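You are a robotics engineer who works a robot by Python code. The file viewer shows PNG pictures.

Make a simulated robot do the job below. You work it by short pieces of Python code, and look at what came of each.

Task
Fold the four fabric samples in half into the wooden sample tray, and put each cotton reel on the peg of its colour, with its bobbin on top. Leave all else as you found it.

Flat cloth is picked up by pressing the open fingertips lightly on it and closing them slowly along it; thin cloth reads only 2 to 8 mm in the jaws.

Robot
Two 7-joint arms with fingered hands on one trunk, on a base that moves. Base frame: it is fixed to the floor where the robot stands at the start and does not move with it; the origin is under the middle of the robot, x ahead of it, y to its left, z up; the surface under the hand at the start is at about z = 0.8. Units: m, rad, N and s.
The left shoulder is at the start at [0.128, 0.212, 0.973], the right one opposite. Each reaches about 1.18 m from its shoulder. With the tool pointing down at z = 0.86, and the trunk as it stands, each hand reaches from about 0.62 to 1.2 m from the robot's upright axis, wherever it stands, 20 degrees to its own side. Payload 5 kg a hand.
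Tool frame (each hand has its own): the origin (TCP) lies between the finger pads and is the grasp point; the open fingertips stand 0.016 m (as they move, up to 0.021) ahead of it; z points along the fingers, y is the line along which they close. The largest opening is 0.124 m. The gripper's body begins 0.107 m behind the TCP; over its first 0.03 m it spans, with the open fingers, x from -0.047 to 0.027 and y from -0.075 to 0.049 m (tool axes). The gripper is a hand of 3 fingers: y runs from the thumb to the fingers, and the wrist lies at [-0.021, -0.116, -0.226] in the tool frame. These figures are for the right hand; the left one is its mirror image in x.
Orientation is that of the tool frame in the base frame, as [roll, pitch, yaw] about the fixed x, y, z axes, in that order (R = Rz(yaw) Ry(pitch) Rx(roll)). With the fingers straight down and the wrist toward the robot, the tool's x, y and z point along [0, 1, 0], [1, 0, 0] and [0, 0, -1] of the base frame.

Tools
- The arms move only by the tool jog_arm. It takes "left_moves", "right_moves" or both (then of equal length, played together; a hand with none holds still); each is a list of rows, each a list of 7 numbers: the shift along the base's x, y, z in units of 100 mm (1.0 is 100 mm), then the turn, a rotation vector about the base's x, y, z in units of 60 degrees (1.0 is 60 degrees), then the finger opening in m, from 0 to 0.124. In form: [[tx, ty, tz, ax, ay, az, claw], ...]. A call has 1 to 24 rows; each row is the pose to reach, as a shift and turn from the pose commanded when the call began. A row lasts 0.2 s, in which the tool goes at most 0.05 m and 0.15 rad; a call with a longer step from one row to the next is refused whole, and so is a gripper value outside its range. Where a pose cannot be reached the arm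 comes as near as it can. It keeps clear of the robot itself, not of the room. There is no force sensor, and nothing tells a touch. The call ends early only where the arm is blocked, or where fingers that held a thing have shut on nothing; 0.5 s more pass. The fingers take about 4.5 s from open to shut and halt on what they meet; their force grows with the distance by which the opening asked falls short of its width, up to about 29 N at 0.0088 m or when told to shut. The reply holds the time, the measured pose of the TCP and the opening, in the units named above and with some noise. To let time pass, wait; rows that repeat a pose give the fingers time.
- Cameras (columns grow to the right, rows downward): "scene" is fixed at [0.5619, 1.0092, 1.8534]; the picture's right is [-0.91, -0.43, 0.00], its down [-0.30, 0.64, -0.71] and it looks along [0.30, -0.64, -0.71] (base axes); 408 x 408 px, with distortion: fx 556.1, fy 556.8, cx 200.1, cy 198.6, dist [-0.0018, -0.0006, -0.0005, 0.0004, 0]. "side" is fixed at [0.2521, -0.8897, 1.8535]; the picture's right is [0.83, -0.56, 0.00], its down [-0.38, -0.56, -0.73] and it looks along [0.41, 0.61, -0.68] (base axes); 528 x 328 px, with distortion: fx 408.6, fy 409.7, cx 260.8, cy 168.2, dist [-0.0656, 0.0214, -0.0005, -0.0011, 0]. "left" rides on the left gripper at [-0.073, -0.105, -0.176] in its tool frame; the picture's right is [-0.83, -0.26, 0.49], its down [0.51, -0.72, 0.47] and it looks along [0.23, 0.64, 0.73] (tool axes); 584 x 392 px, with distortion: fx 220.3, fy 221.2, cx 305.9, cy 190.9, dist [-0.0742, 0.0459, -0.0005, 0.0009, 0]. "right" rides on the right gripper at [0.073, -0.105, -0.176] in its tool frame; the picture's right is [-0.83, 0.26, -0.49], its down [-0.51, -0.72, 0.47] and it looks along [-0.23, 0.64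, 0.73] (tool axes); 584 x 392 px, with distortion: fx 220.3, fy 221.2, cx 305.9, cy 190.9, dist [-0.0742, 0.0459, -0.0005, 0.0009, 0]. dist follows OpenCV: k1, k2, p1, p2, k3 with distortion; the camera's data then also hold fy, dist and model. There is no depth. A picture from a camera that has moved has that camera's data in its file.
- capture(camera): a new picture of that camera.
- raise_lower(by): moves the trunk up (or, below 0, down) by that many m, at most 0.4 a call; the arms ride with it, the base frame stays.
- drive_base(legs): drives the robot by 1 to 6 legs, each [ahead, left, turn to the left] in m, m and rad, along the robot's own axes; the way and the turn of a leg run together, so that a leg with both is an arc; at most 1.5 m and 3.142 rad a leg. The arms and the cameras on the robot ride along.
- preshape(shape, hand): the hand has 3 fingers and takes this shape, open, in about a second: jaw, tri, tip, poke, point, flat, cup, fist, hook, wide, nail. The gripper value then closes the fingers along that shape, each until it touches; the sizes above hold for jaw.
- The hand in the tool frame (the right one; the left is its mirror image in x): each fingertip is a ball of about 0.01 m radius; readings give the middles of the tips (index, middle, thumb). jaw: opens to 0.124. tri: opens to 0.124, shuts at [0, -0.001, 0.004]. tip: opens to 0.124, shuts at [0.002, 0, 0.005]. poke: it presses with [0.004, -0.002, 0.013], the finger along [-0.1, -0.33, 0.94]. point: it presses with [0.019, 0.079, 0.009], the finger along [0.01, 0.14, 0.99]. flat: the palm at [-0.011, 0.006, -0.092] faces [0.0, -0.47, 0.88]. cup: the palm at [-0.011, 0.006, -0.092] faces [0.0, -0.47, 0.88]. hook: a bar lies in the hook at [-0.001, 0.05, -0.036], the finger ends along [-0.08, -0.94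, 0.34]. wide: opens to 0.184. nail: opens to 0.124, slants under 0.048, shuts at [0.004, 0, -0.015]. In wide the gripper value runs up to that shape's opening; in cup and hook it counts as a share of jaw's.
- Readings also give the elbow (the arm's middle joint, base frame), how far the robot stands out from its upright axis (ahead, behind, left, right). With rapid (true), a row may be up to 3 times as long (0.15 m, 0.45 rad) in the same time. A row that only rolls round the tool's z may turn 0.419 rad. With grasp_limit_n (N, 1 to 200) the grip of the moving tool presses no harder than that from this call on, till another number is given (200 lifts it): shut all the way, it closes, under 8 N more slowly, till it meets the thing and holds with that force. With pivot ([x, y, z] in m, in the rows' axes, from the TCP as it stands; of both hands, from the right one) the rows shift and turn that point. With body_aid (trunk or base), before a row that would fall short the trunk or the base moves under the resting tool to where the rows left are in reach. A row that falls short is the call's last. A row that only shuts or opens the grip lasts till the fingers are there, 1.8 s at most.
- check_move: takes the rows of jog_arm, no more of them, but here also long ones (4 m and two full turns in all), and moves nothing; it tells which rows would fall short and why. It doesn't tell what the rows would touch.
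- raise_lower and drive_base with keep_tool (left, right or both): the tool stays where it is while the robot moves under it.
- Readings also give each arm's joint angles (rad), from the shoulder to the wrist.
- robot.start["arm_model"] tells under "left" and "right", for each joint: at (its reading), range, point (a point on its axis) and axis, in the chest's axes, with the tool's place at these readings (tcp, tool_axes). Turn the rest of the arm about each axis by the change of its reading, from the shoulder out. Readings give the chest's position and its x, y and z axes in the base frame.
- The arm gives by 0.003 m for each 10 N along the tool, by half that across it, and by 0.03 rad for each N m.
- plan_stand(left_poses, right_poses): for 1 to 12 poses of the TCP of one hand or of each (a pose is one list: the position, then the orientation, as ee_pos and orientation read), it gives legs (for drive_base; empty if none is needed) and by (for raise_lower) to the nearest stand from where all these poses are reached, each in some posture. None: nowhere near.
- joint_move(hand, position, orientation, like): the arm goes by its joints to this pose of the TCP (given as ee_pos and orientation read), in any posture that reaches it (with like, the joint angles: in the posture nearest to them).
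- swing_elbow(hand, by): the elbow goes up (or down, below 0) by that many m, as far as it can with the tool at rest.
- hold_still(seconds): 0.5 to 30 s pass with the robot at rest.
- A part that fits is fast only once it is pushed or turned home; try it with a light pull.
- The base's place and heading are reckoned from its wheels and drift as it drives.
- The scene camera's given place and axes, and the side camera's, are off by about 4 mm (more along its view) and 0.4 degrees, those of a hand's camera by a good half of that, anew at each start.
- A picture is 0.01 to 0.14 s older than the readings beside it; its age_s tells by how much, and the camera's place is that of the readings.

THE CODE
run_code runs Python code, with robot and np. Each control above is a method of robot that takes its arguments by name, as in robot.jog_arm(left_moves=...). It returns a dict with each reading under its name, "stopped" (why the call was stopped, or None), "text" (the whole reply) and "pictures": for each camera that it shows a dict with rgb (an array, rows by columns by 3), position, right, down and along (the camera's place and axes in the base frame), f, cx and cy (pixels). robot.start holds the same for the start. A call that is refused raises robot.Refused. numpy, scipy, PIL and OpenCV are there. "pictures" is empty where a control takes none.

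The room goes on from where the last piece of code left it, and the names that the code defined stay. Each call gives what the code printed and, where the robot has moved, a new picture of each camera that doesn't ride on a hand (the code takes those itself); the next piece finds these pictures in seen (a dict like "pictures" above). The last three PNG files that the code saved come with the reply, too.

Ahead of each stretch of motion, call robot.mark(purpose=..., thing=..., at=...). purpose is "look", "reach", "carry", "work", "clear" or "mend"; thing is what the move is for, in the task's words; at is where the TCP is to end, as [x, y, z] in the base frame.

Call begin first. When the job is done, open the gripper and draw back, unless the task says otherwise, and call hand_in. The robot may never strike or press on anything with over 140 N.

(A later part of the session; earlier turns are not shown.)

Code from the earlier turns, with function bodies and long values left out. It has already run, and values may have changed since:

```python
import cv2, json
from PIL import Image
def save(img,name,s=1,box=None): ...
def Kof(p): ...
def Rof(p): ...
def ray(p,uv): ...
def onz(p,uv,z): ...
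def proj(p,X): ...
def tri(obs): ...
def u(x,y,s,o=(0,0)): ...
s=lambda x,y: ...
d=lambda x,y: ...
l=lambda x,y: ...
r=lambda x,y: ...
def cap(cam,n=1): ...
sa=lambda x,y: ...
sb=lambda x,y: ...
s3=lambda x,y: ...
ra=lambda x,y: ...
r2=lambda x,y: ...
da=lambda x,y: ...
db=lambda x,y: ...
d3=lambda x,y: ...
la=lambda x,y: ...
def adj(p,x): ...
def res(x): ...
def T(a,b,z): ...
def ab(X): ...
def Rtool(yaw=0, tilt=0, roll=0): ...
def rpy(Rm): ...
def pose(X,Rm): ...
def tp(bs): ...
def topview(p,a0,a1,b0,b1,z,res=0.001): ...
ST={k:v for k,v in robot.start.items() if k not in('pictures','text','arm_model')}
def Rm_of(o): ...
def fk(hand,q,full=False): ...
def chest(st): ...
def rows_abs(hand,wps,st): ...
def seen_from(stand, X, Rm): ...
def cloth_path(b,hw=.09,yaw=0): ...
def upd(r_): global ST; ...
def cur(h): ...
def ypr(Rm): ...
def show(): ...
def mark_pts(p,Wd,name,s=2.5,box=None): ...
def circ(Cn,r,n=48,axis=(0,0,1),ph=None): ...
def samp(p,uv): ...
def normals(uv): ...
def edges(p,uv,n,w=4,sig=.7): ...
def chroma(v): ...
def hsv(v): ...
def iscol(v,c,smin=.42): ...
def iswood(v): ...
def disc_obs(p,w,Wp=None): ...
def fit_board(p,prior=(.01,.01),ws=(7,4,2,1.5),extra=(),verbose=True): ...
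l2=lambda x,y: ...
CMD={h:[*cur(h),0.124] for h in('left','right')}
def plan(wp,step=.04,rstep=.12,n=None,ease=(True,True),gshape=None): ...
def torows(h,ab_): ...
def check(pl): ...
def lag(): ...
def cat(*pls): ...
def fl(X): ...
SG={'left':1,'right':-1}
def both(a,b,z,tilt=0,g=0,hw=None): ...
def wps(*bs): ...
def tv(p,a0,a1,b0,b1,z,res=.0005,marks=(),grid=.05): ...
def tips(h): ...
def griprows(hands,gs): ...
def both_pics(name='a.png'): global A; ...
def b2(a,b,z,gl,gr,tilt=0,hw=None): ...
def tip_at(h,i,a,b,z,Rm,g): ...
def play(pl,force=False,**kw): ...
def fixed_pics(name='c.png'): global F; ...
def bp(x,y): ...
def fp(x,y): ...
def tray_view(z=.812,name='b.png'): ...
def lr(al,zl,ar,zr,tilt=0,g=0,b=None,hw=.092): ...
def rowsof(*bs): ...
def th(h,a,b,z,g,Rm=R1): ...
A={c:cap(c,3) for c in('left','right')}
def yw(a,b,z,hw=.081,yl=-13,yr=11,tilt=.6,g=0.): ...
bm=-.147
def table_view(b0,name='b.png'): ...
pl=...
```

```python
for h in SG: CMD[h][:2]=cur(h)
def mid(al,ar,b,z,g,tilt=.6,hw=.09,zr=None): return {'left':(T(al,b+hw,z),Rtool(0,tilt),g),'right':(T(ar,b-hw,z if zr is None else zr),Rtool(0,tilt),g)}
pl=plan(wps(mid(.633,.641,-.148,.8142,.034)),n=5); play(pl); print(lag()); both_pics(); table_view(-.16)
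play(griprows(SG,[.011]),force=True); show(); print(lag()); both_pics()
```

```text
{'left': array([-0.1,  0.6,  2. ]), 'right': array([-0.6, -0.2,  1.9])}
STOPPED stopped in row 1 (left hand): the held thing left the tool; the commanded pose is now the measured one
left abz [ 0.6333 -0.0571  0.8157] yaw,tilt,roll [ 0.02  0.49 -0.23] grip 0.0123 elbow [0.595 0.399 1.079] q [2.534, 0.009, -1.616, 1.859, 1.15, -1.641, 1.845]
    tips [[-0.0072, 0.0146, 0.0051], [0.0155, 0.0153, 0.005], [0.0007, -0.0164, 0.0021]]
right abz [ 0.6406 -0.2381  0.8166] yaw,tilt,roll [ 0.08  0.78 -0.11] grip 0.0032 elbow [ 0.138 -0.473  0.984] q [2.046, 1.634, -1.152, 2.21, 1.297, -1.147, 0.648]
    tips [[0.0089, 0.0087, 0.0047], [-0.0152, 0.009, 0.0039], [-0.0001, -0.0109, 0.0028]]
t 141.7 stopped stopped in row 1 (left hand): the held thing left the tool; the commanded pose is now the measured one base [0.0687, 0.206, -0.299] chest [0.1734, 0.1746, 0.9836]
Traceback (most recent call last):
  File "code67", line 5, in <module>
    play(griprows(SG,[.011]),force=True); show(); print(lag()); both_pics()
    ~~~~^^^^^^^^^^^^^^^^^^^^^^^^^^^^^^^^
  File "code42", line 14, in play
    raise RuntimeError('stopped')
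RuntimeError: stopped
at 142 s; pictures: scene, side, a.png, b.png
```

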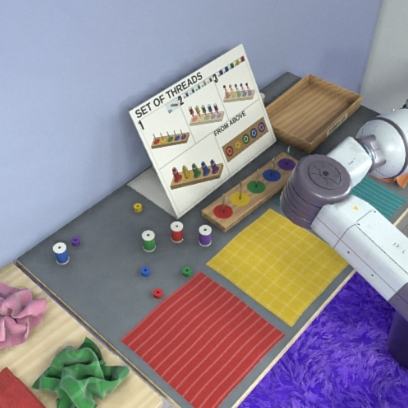

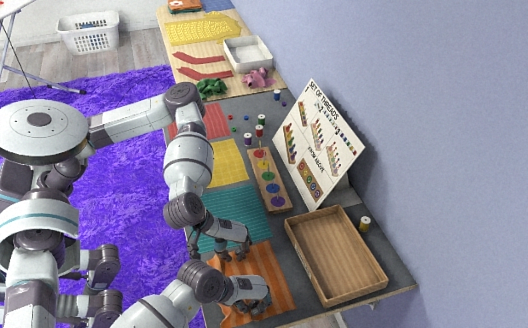

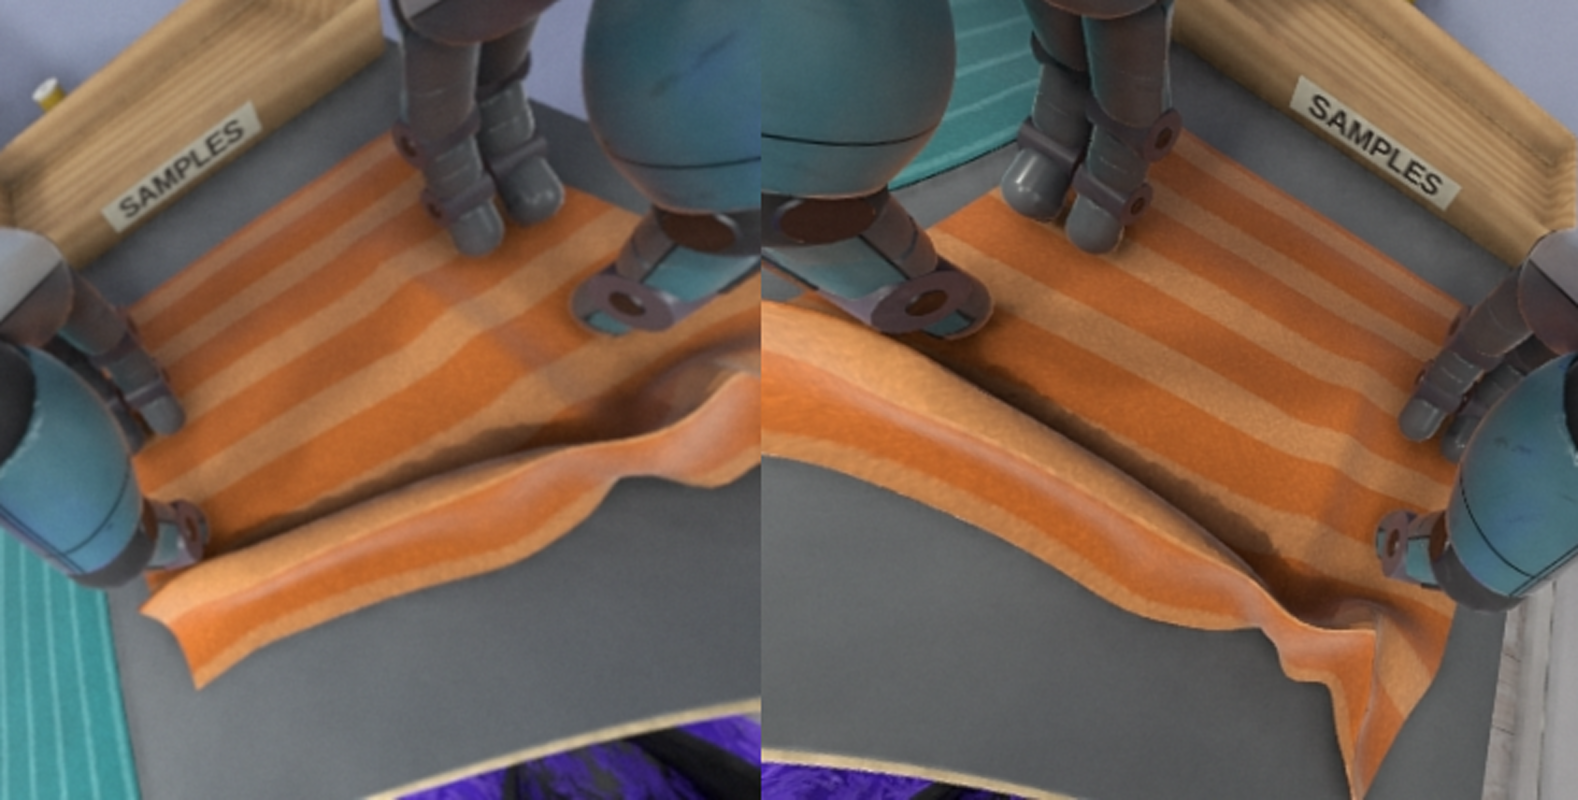

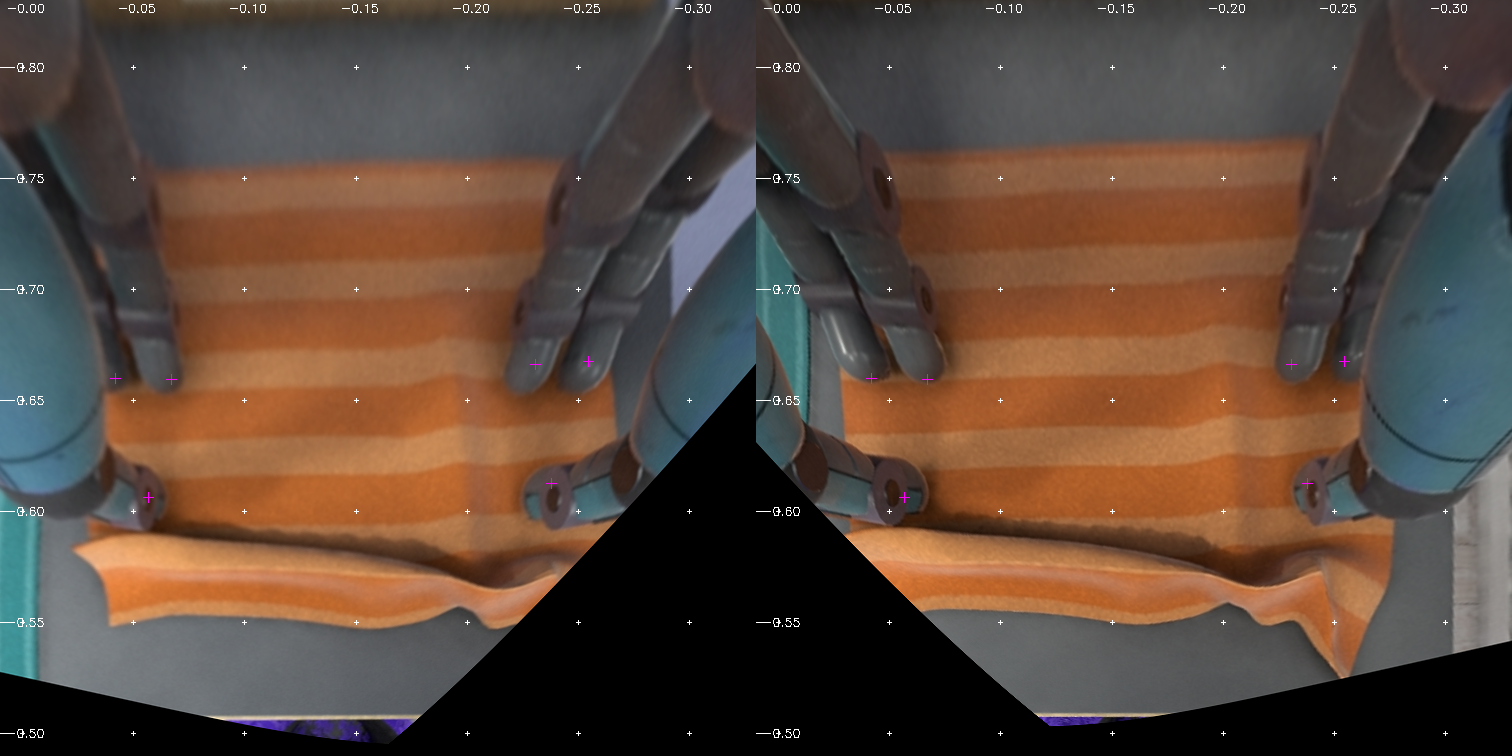

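```python
both_pics(); table_view(-.16)
a=cv2.resize(A['right']['rgb'][90:210,20:180],None,fx=5,fy=5,interpolation=cv2.INTER_CUBIC); b=cv2.resize(A['left']['rgb'][90:210,400:560],None,fx=5,fy=5,interpolation=cv2.INTER_CUBIC)
Image.fromarray(np.hstack([a,b])).save('c.png')
```

```text
at 142 s; pictures: a.png, b.png, c.png
```

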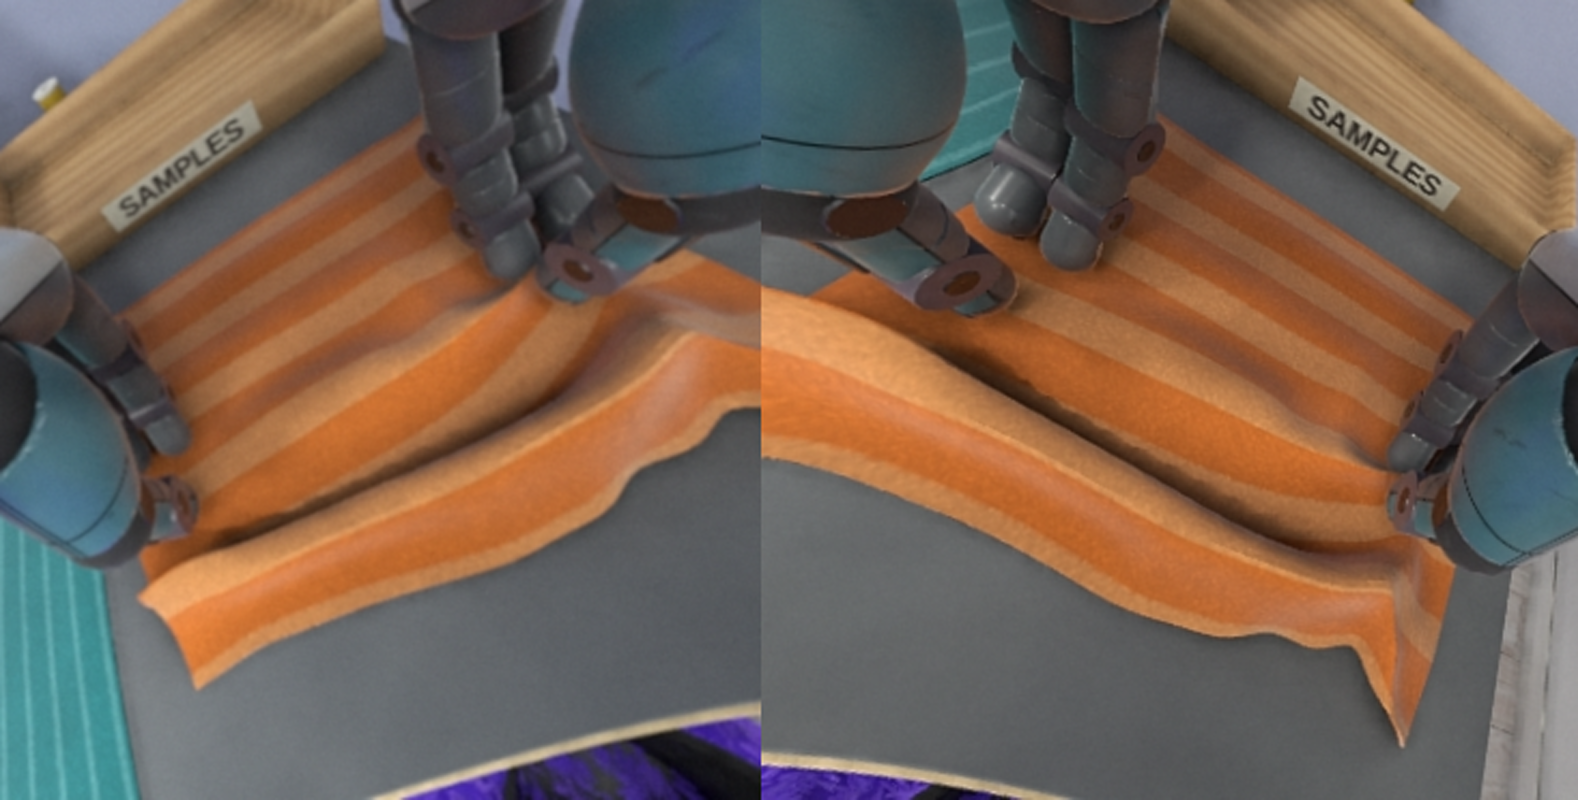

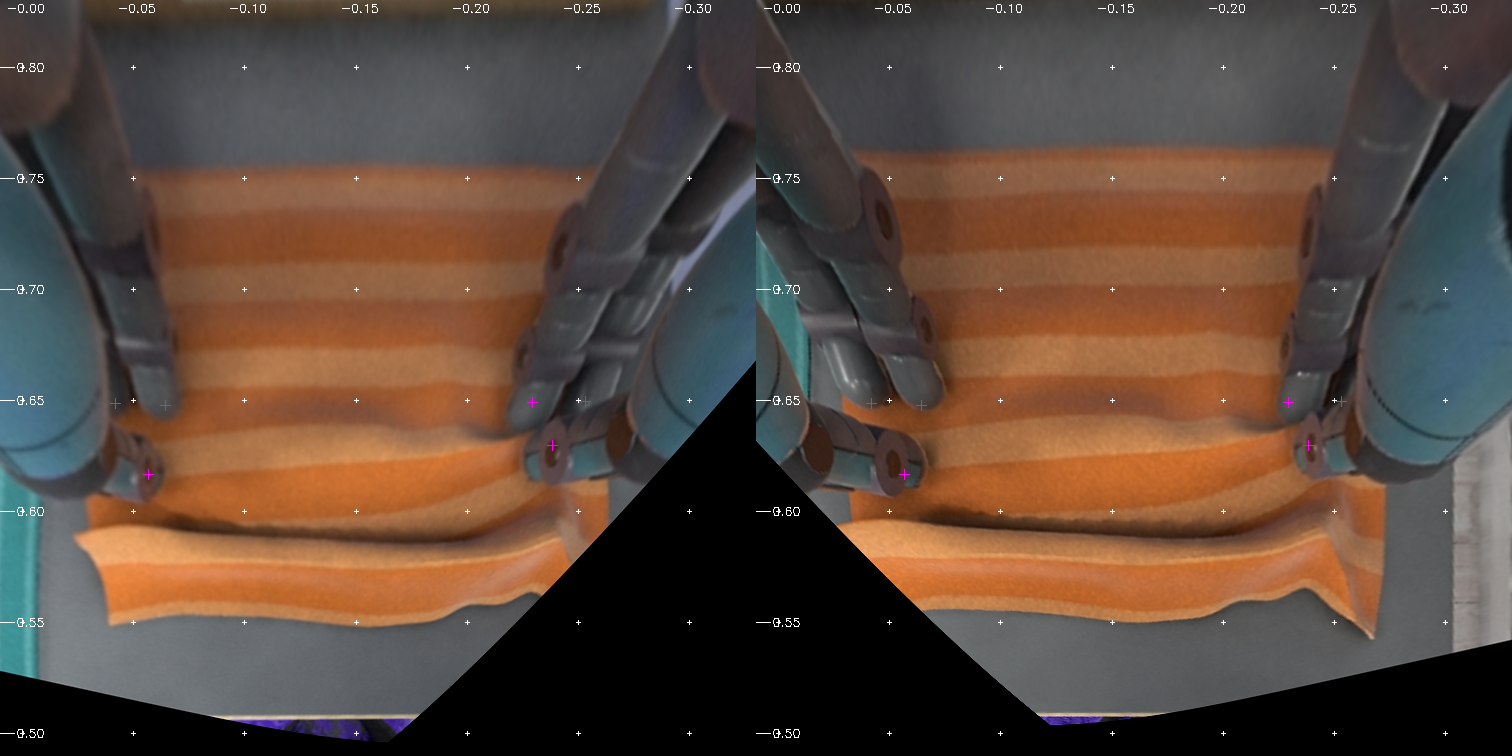

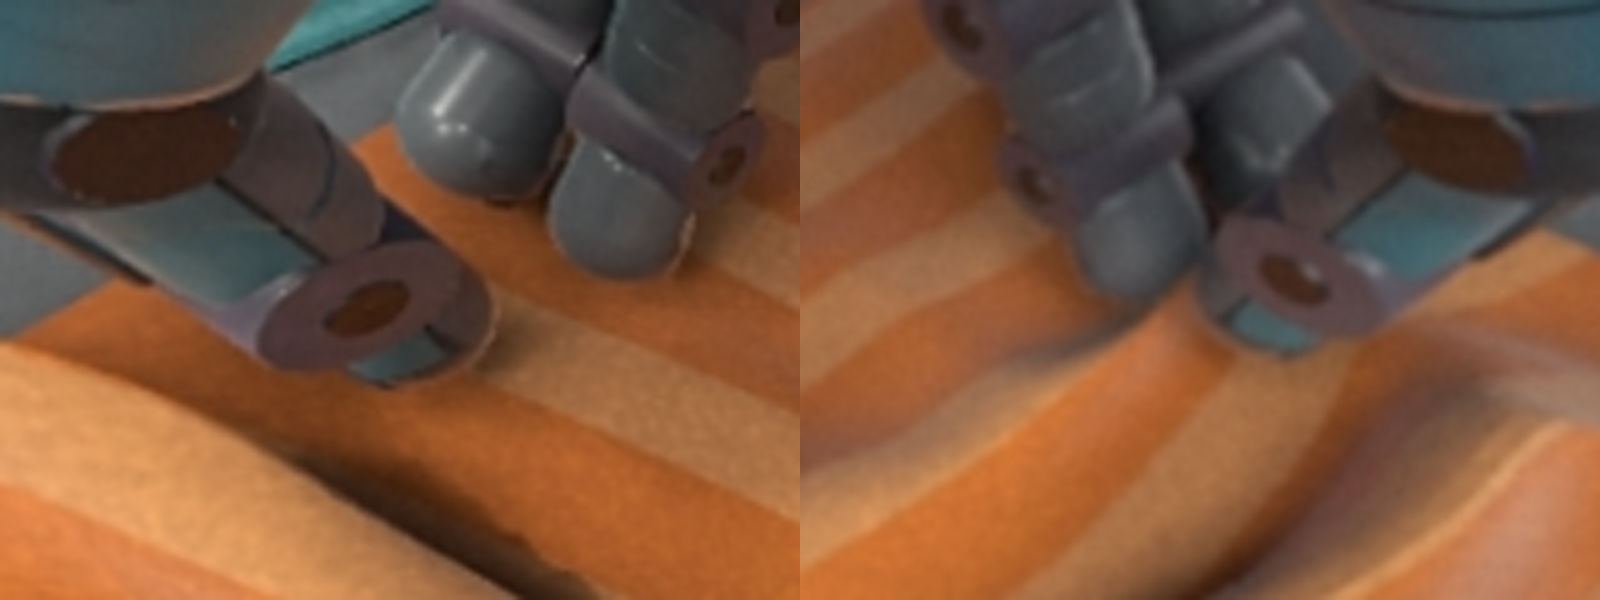

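```python
R1=Rtool(0,.6)
up={'left':th('left',.612,-.057,.832,.063,R1),'right':th('right',.628,-.238,.832,.042,R1)}
hov={'left':th('left',.606,-.057,.832,.063,R1),'right':th('right',.627,-.238,.832,.042,R1)}
first={h:(CMD[h][0]+[0,0,.012],R1,ST[h+'_grip_width']+.004) for h in SG}
rows=rowsof(first)
for f in np.linspace(.12,1,9):
    for h in SG: rows[h].append((first[h][0]+(hov[h][0]-first[h][0])*f,R1,hov[h][2]))
play(rows); print(ST['left_grip_width'],ST['right_grip_width'])
dn={'left':th('left',.606,-.057,.8137,.063,R1),'right':th('right',.627,-.238,.8137,.042,R1)}
for h in SG: CMD[h][2]=dn[h][2]
play(plan(wps(dn),n=4)); show(); print(lag()); both_pics(); table_view(-.16)
```

```text
0.0619 0.0399
left abz [ 0.648  -0.0573  0.8155] yaw,tilt,roll [-0.09  0.72 -0.29] grip 0.0626 elbow [0.595 0.401 1.077] q [2.529, 0.012, -1.621, 1.831, 1.138, -1.623, 1.815]
    tips [[-0.0093, 0.0402, 0.0044], [0.0164, 0.0417, 0.0045], [0.0003, -0.0429, 0.0023]]
right abz [ 0.6586 -0.2383  0.8163] yaw,tilt,roll [ 0.08  0.66 -0.11] grip 0.0403 elbow [ 0.158 -0.473  0.98 ] q [2.026, 1.59, -1.134, 2.168, 1.286, -1.157, 0.642]
    tips [[0.0072, 0.0313, 0.0049], [-0.0151, 0.0302, 0.0053], [-0.0004, -0.0321, 0.004]]
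t 145.4 stopped None base [0.0687, 0.2061, -0.299] chest [0.1725, 0.1751, 0.9847]
{'left': array([-0.4, -0.3,  1.8]), 'right': array([-0.3, -0.3,  2.6])}
at 145 s; pictures: scene, side, a.png, b.png
```

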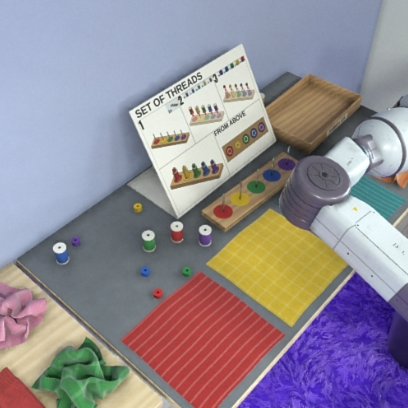

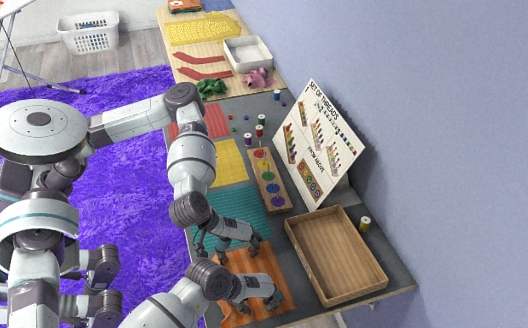

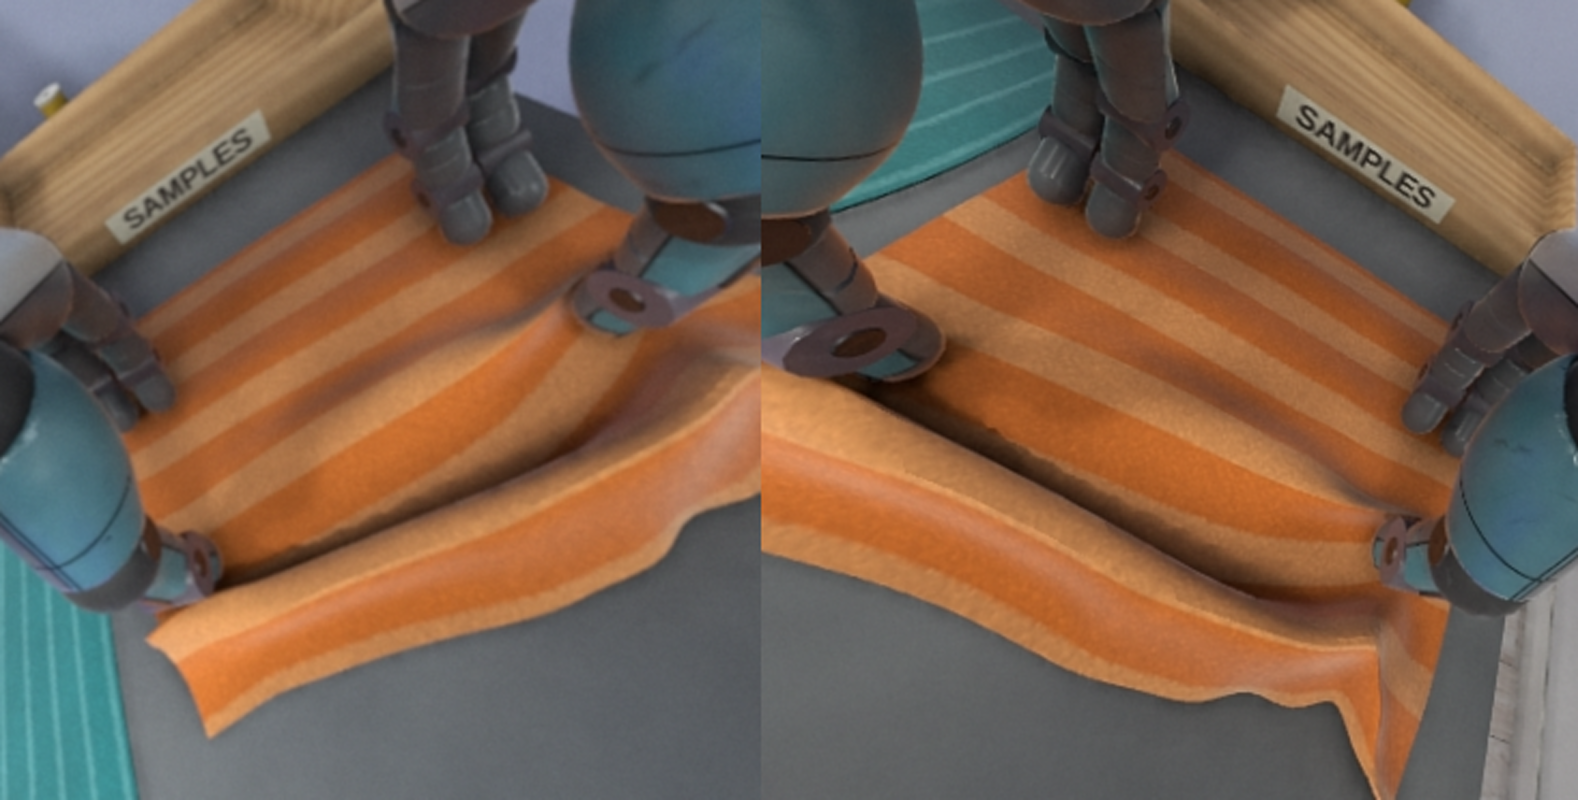

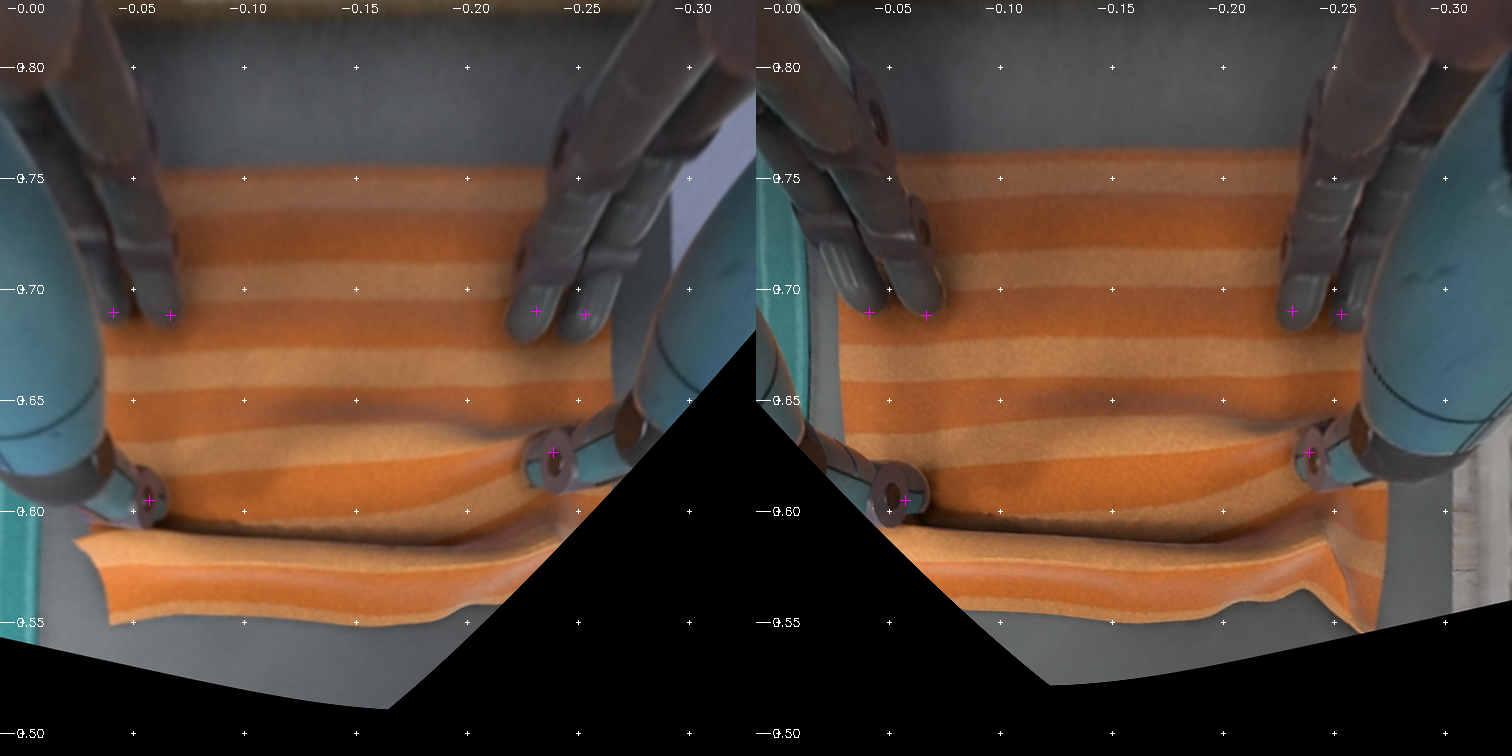

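```python
try: play(griprows(['right'],[0]),force=True)
except RuntimeError as e: print(e)
show(); print(lag()); both_pics(); table_view(-.16)
```

```text
left abz [ 0.6482 -0.0574  0.8158] yaw,tilt,roll [ 0.14  0.49 -0.23] grip 0.0626 elbow [0.595 0.401 1.077] q [2.529, 0.012, -1.62, 1.827, 1.143, -1.625, 1.813]
    tips [[-0.0093, 0.0402, 0.0044], [0.0156, 0.041, 0.0057], [-0.0003, -0.0418, 0.0038]]
right abz [ 0.6589 -0.2371  0.8153] yaw,tilt,roll [ 0.19  0.78 -0.06] grip 0.0 elbow [ 0.157 -0.473  0.979] q [2.025, 1.592, -1.136, 2.171, 1.285, -1.154, 0.644]
    tips [[0.0095, 0.0024, 0.0029], [-0.0163, 0.0015, 0.0025], [0.0008, -0.0089, 0.0025]]
t 148.0 stopped None base [0.0687, 0.2061, -0.299] chest [0.1728, 0.1751, 0.9845]
{'left': array([-0.3, -0.4,  2.1]), 'right': array([-0.1,  0.9,  1.6])}
at 148 s; pictures: scene, side, a.png, b.png
```

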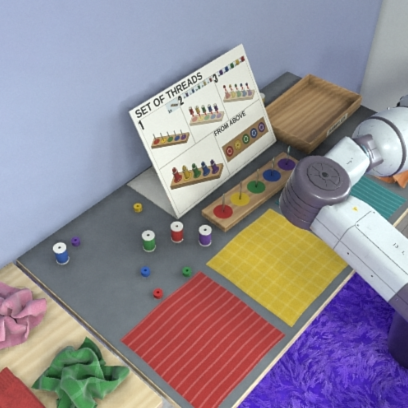

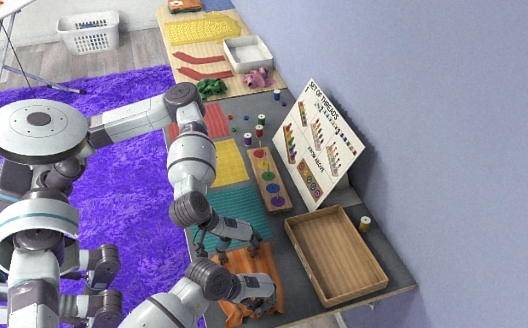

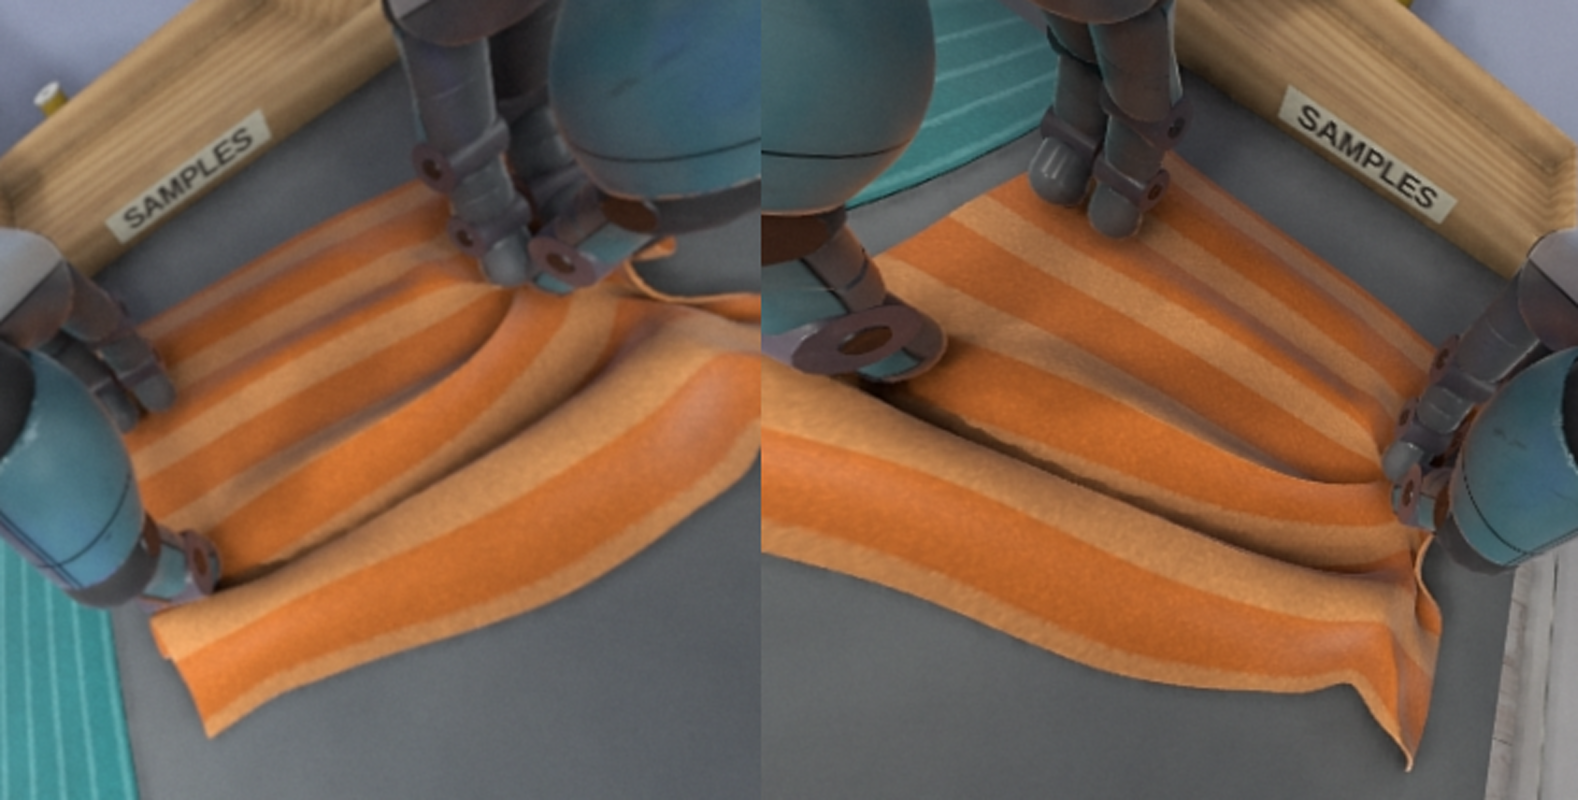

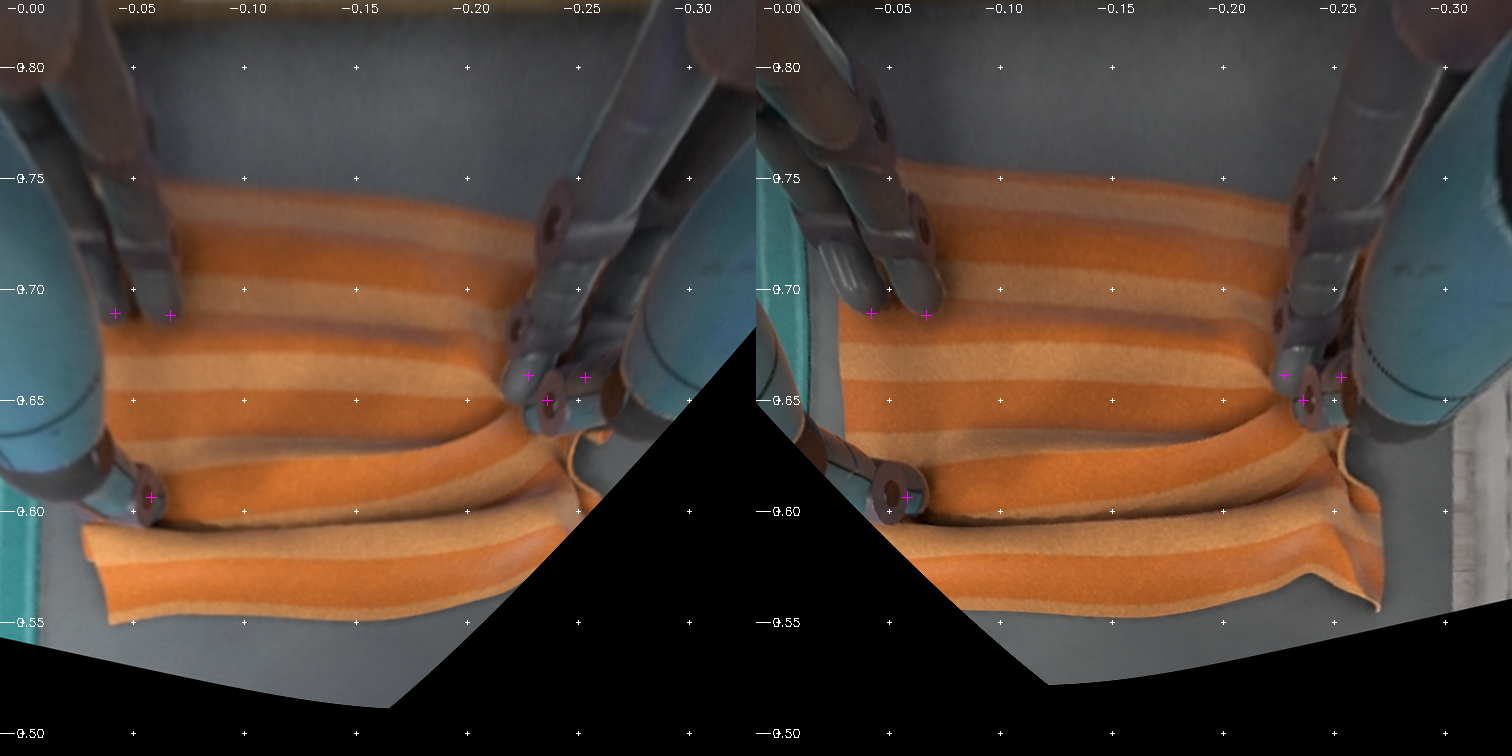

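```python
pl=plan({'right':[(T(.65,-.236,.85),R1,0.)]},n=5)
try: play(pl)
except RuntimeError as e: print(e)
show(); print(lag()); both_pics(); save(cap('side',3)['rgb'],'c.png',10,(195,225,315,328))
```

```text
STOPPED stopped in row 5 (right hand): the held thing left the tool; the commanded pose is now the measured one
left abz [ 0.6483 -0.0572  0.8162] yaw,tilt,roll [ 0.02  0.44 -0.11] grip 0.0626 elbow [0.595 0.401 1.077] q [2.529, 0.012, -1.618, 1.827, 1.145, -1.627, 1.812]
    tips [[-0.0093, 0.0402, 0.0044], [0.0156, 0.041, 0.0057], [-0.0002, -0.0426, 0.0035]]
right abz [ 0.6505 -0.2355  0.8492] yaw,tilt,roll [0.08 0.78 0.  ] grip 0.0 elbow [ 0.156 -0.473  0.982] q [2.053, 1.593, -1.079, 2.178, 1.337, -1.222, 0.632]
    tips [[0.0098, 0.0053, 0.0044], [-0.016, 0.003, 0.0038], [-0.0016, -0.009, 0.0018]]
t 149.9 stopped stopped in row 5 (right hand): the held thing left the tool; the commanded pose is now the measured one base [0.0687, 0.2061, -0.299] chest [0.1733, 0.1745, 0.9844]
stopped
left abz [ 0.6483 -0.0572  0.8162] yaw,tilt,roll [ 0.02  0.44 -0.11] grip 0.0626 elbow [0.595 0.401 1.077] q [2.529, 0.012, -1.618, 1.827, 1.145, -1.627, 1.812]
    tips [[-0.0093, 0.0402, 0.0044], [0.0156, 0.041, 0.0057], [-0.0002, -0.0426, 0.0035]]
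right abz [ 0.6505 -0.2355  0.8492] yaw,tilt,roll [0.08 0.78 0.  ] grip 0.0 elbow [ 0.156 -0.473  0.982] q [2.053, 1.593, -1.079, 2.178, 1.337, -1.222, 0.632]
    tips [[0.0098, 0.0053, 0.0044], [-0.016, 0.003, 0.0038], [-0.0016, -0.009, 0.0018]]
t 149.9 stopped stopped in row 5 (right hand): the held thing left the tool; the commanded pose is now the measured one base [0.0687, 0.2061, -0.299] chest [0.1733, 0.1745, 0.9844]
{'left': array([0., 0., 0.]), 'right': array([0., 0., 0.])}
at 150 s; pictures: scene, side, a.png, c.png
```

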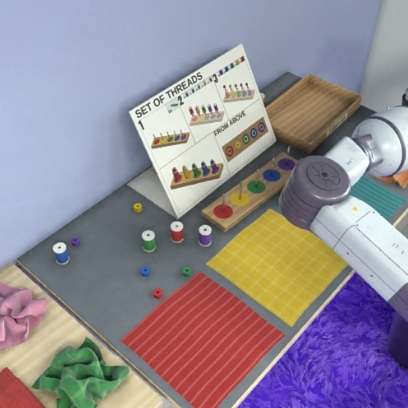

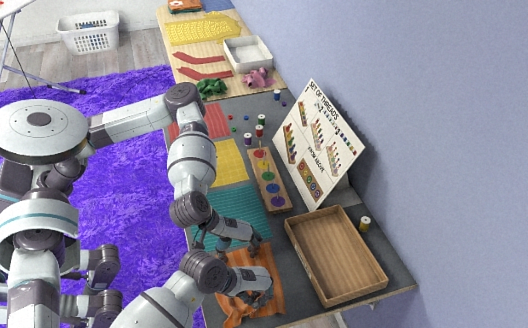

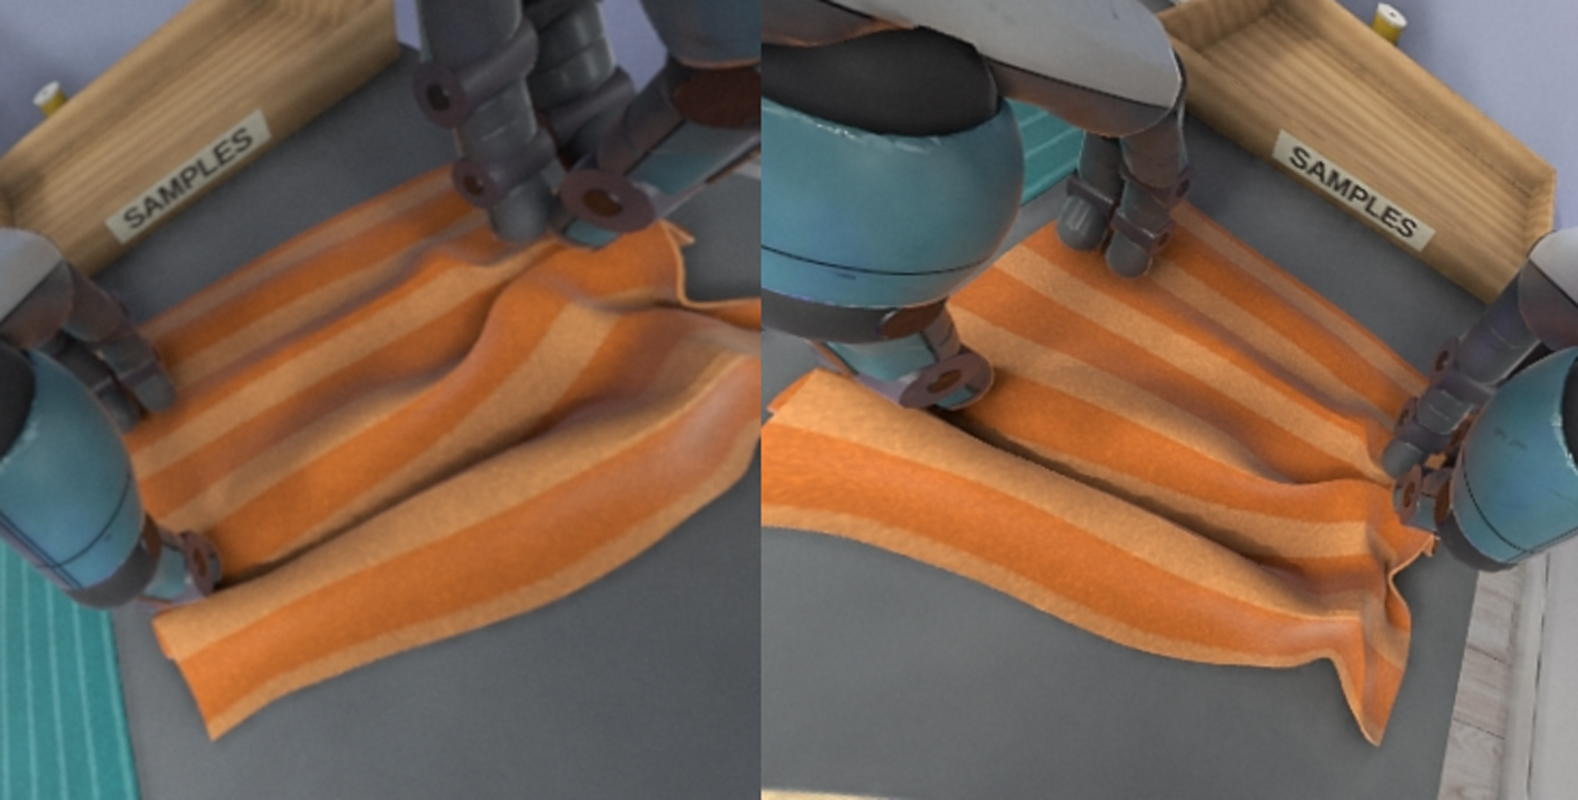

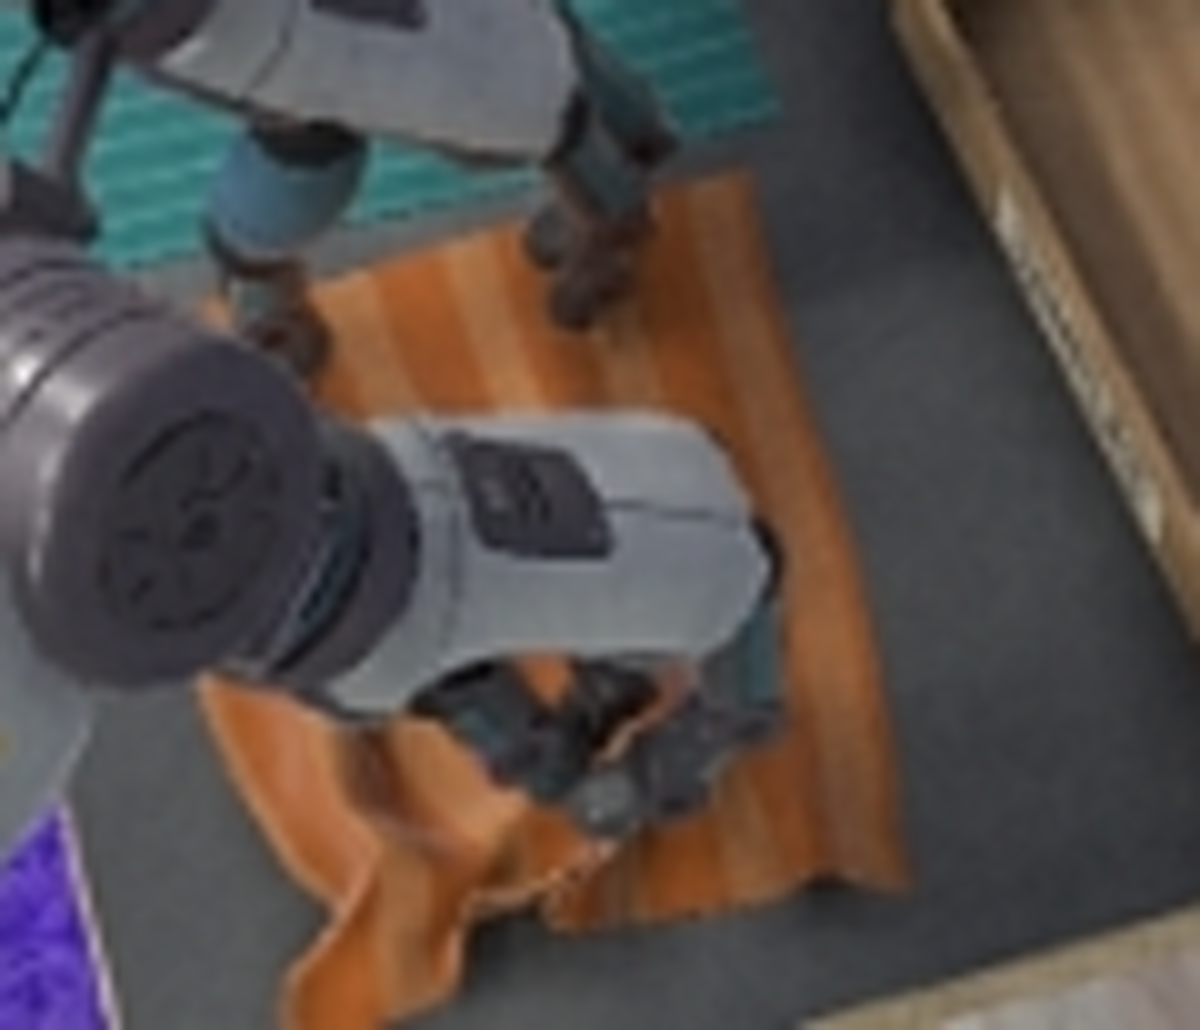

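```python
def flow(hands_rows): return hands_rows
lf0=(CMD['left'][0]+[0,0,.012],R1,.063); lf1=(T(.632,-.057,.829),R1,.032)
rows={'left':[lf0]+[(lf0[0]+(lf1[0]-lf0[0])*f,R1,.032) for f in np.linspace(.15,1,7)]}
rt=(T(.648,-.238,.856),R1,.028); rows['right']=[(CMD['right'][0]+(rt[0]-CMD['right'][0])*f,R1,.028) for f in np.linspace(.15,1,8)]
play(rows)
play(plan({'left':[(T(.632,-.057,.8137),R1,.032)]},n=3)); print(lag(),ST['left_grip_width'])
try: play(griprows(['left'],[0]),force=True)
except RuntimeError as e: print(e)
show(); print(lag()); both_pics(); table_view(-.16); save(cap('side',3)['rgb'],'c.png',10,(195,225,315,328))
```

```text
{'left': array([ 0.1, -0. ,  1.8]), 'right': array([-0.4,  0.3, -0.1])} 0.0333
left abz [ 0.631  -0.0584  0.8162] yaw,tilt,roll [ 0.02  0.44 -0.29] grip 0.0 elbow [0.595 0.399 1.079] q [2.527, 0.007, -1.614, 1.859, 1.148, -1.641, 1.845]
    tips [[-0.0087, 0.0037, 0.0051], [0.0148, 0.0065, 0.0031], [0.002, -0.0114, 0.0039]]
right abz [ 0.6476 -0.2383  0.8561] yaw,tilt,roll [0.08 0.78 0.  ] grip 0.0294 elbow [ 0.153 -0.473  0.985] q [2.054, 1.599, -1.072, 2.175, 1.349, -1.227, 0.621]
    tips [[0.0081, 0.0231, 0.0049], [-0.0156, 0.0242, 0.006], [0.0001, -0.0251, 0.0035]]
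t 155.1 stopped None base [0.0686, 0.206, -0.299] chest [0.1724, 0.1748, 0.9861]
{'left': array([-1. , -1.4,  2.5]), 'right': array([-0.4, -0.3,  0.1])}
at 155 s; pictures: scene, side, a.png, b.png, c.png
```

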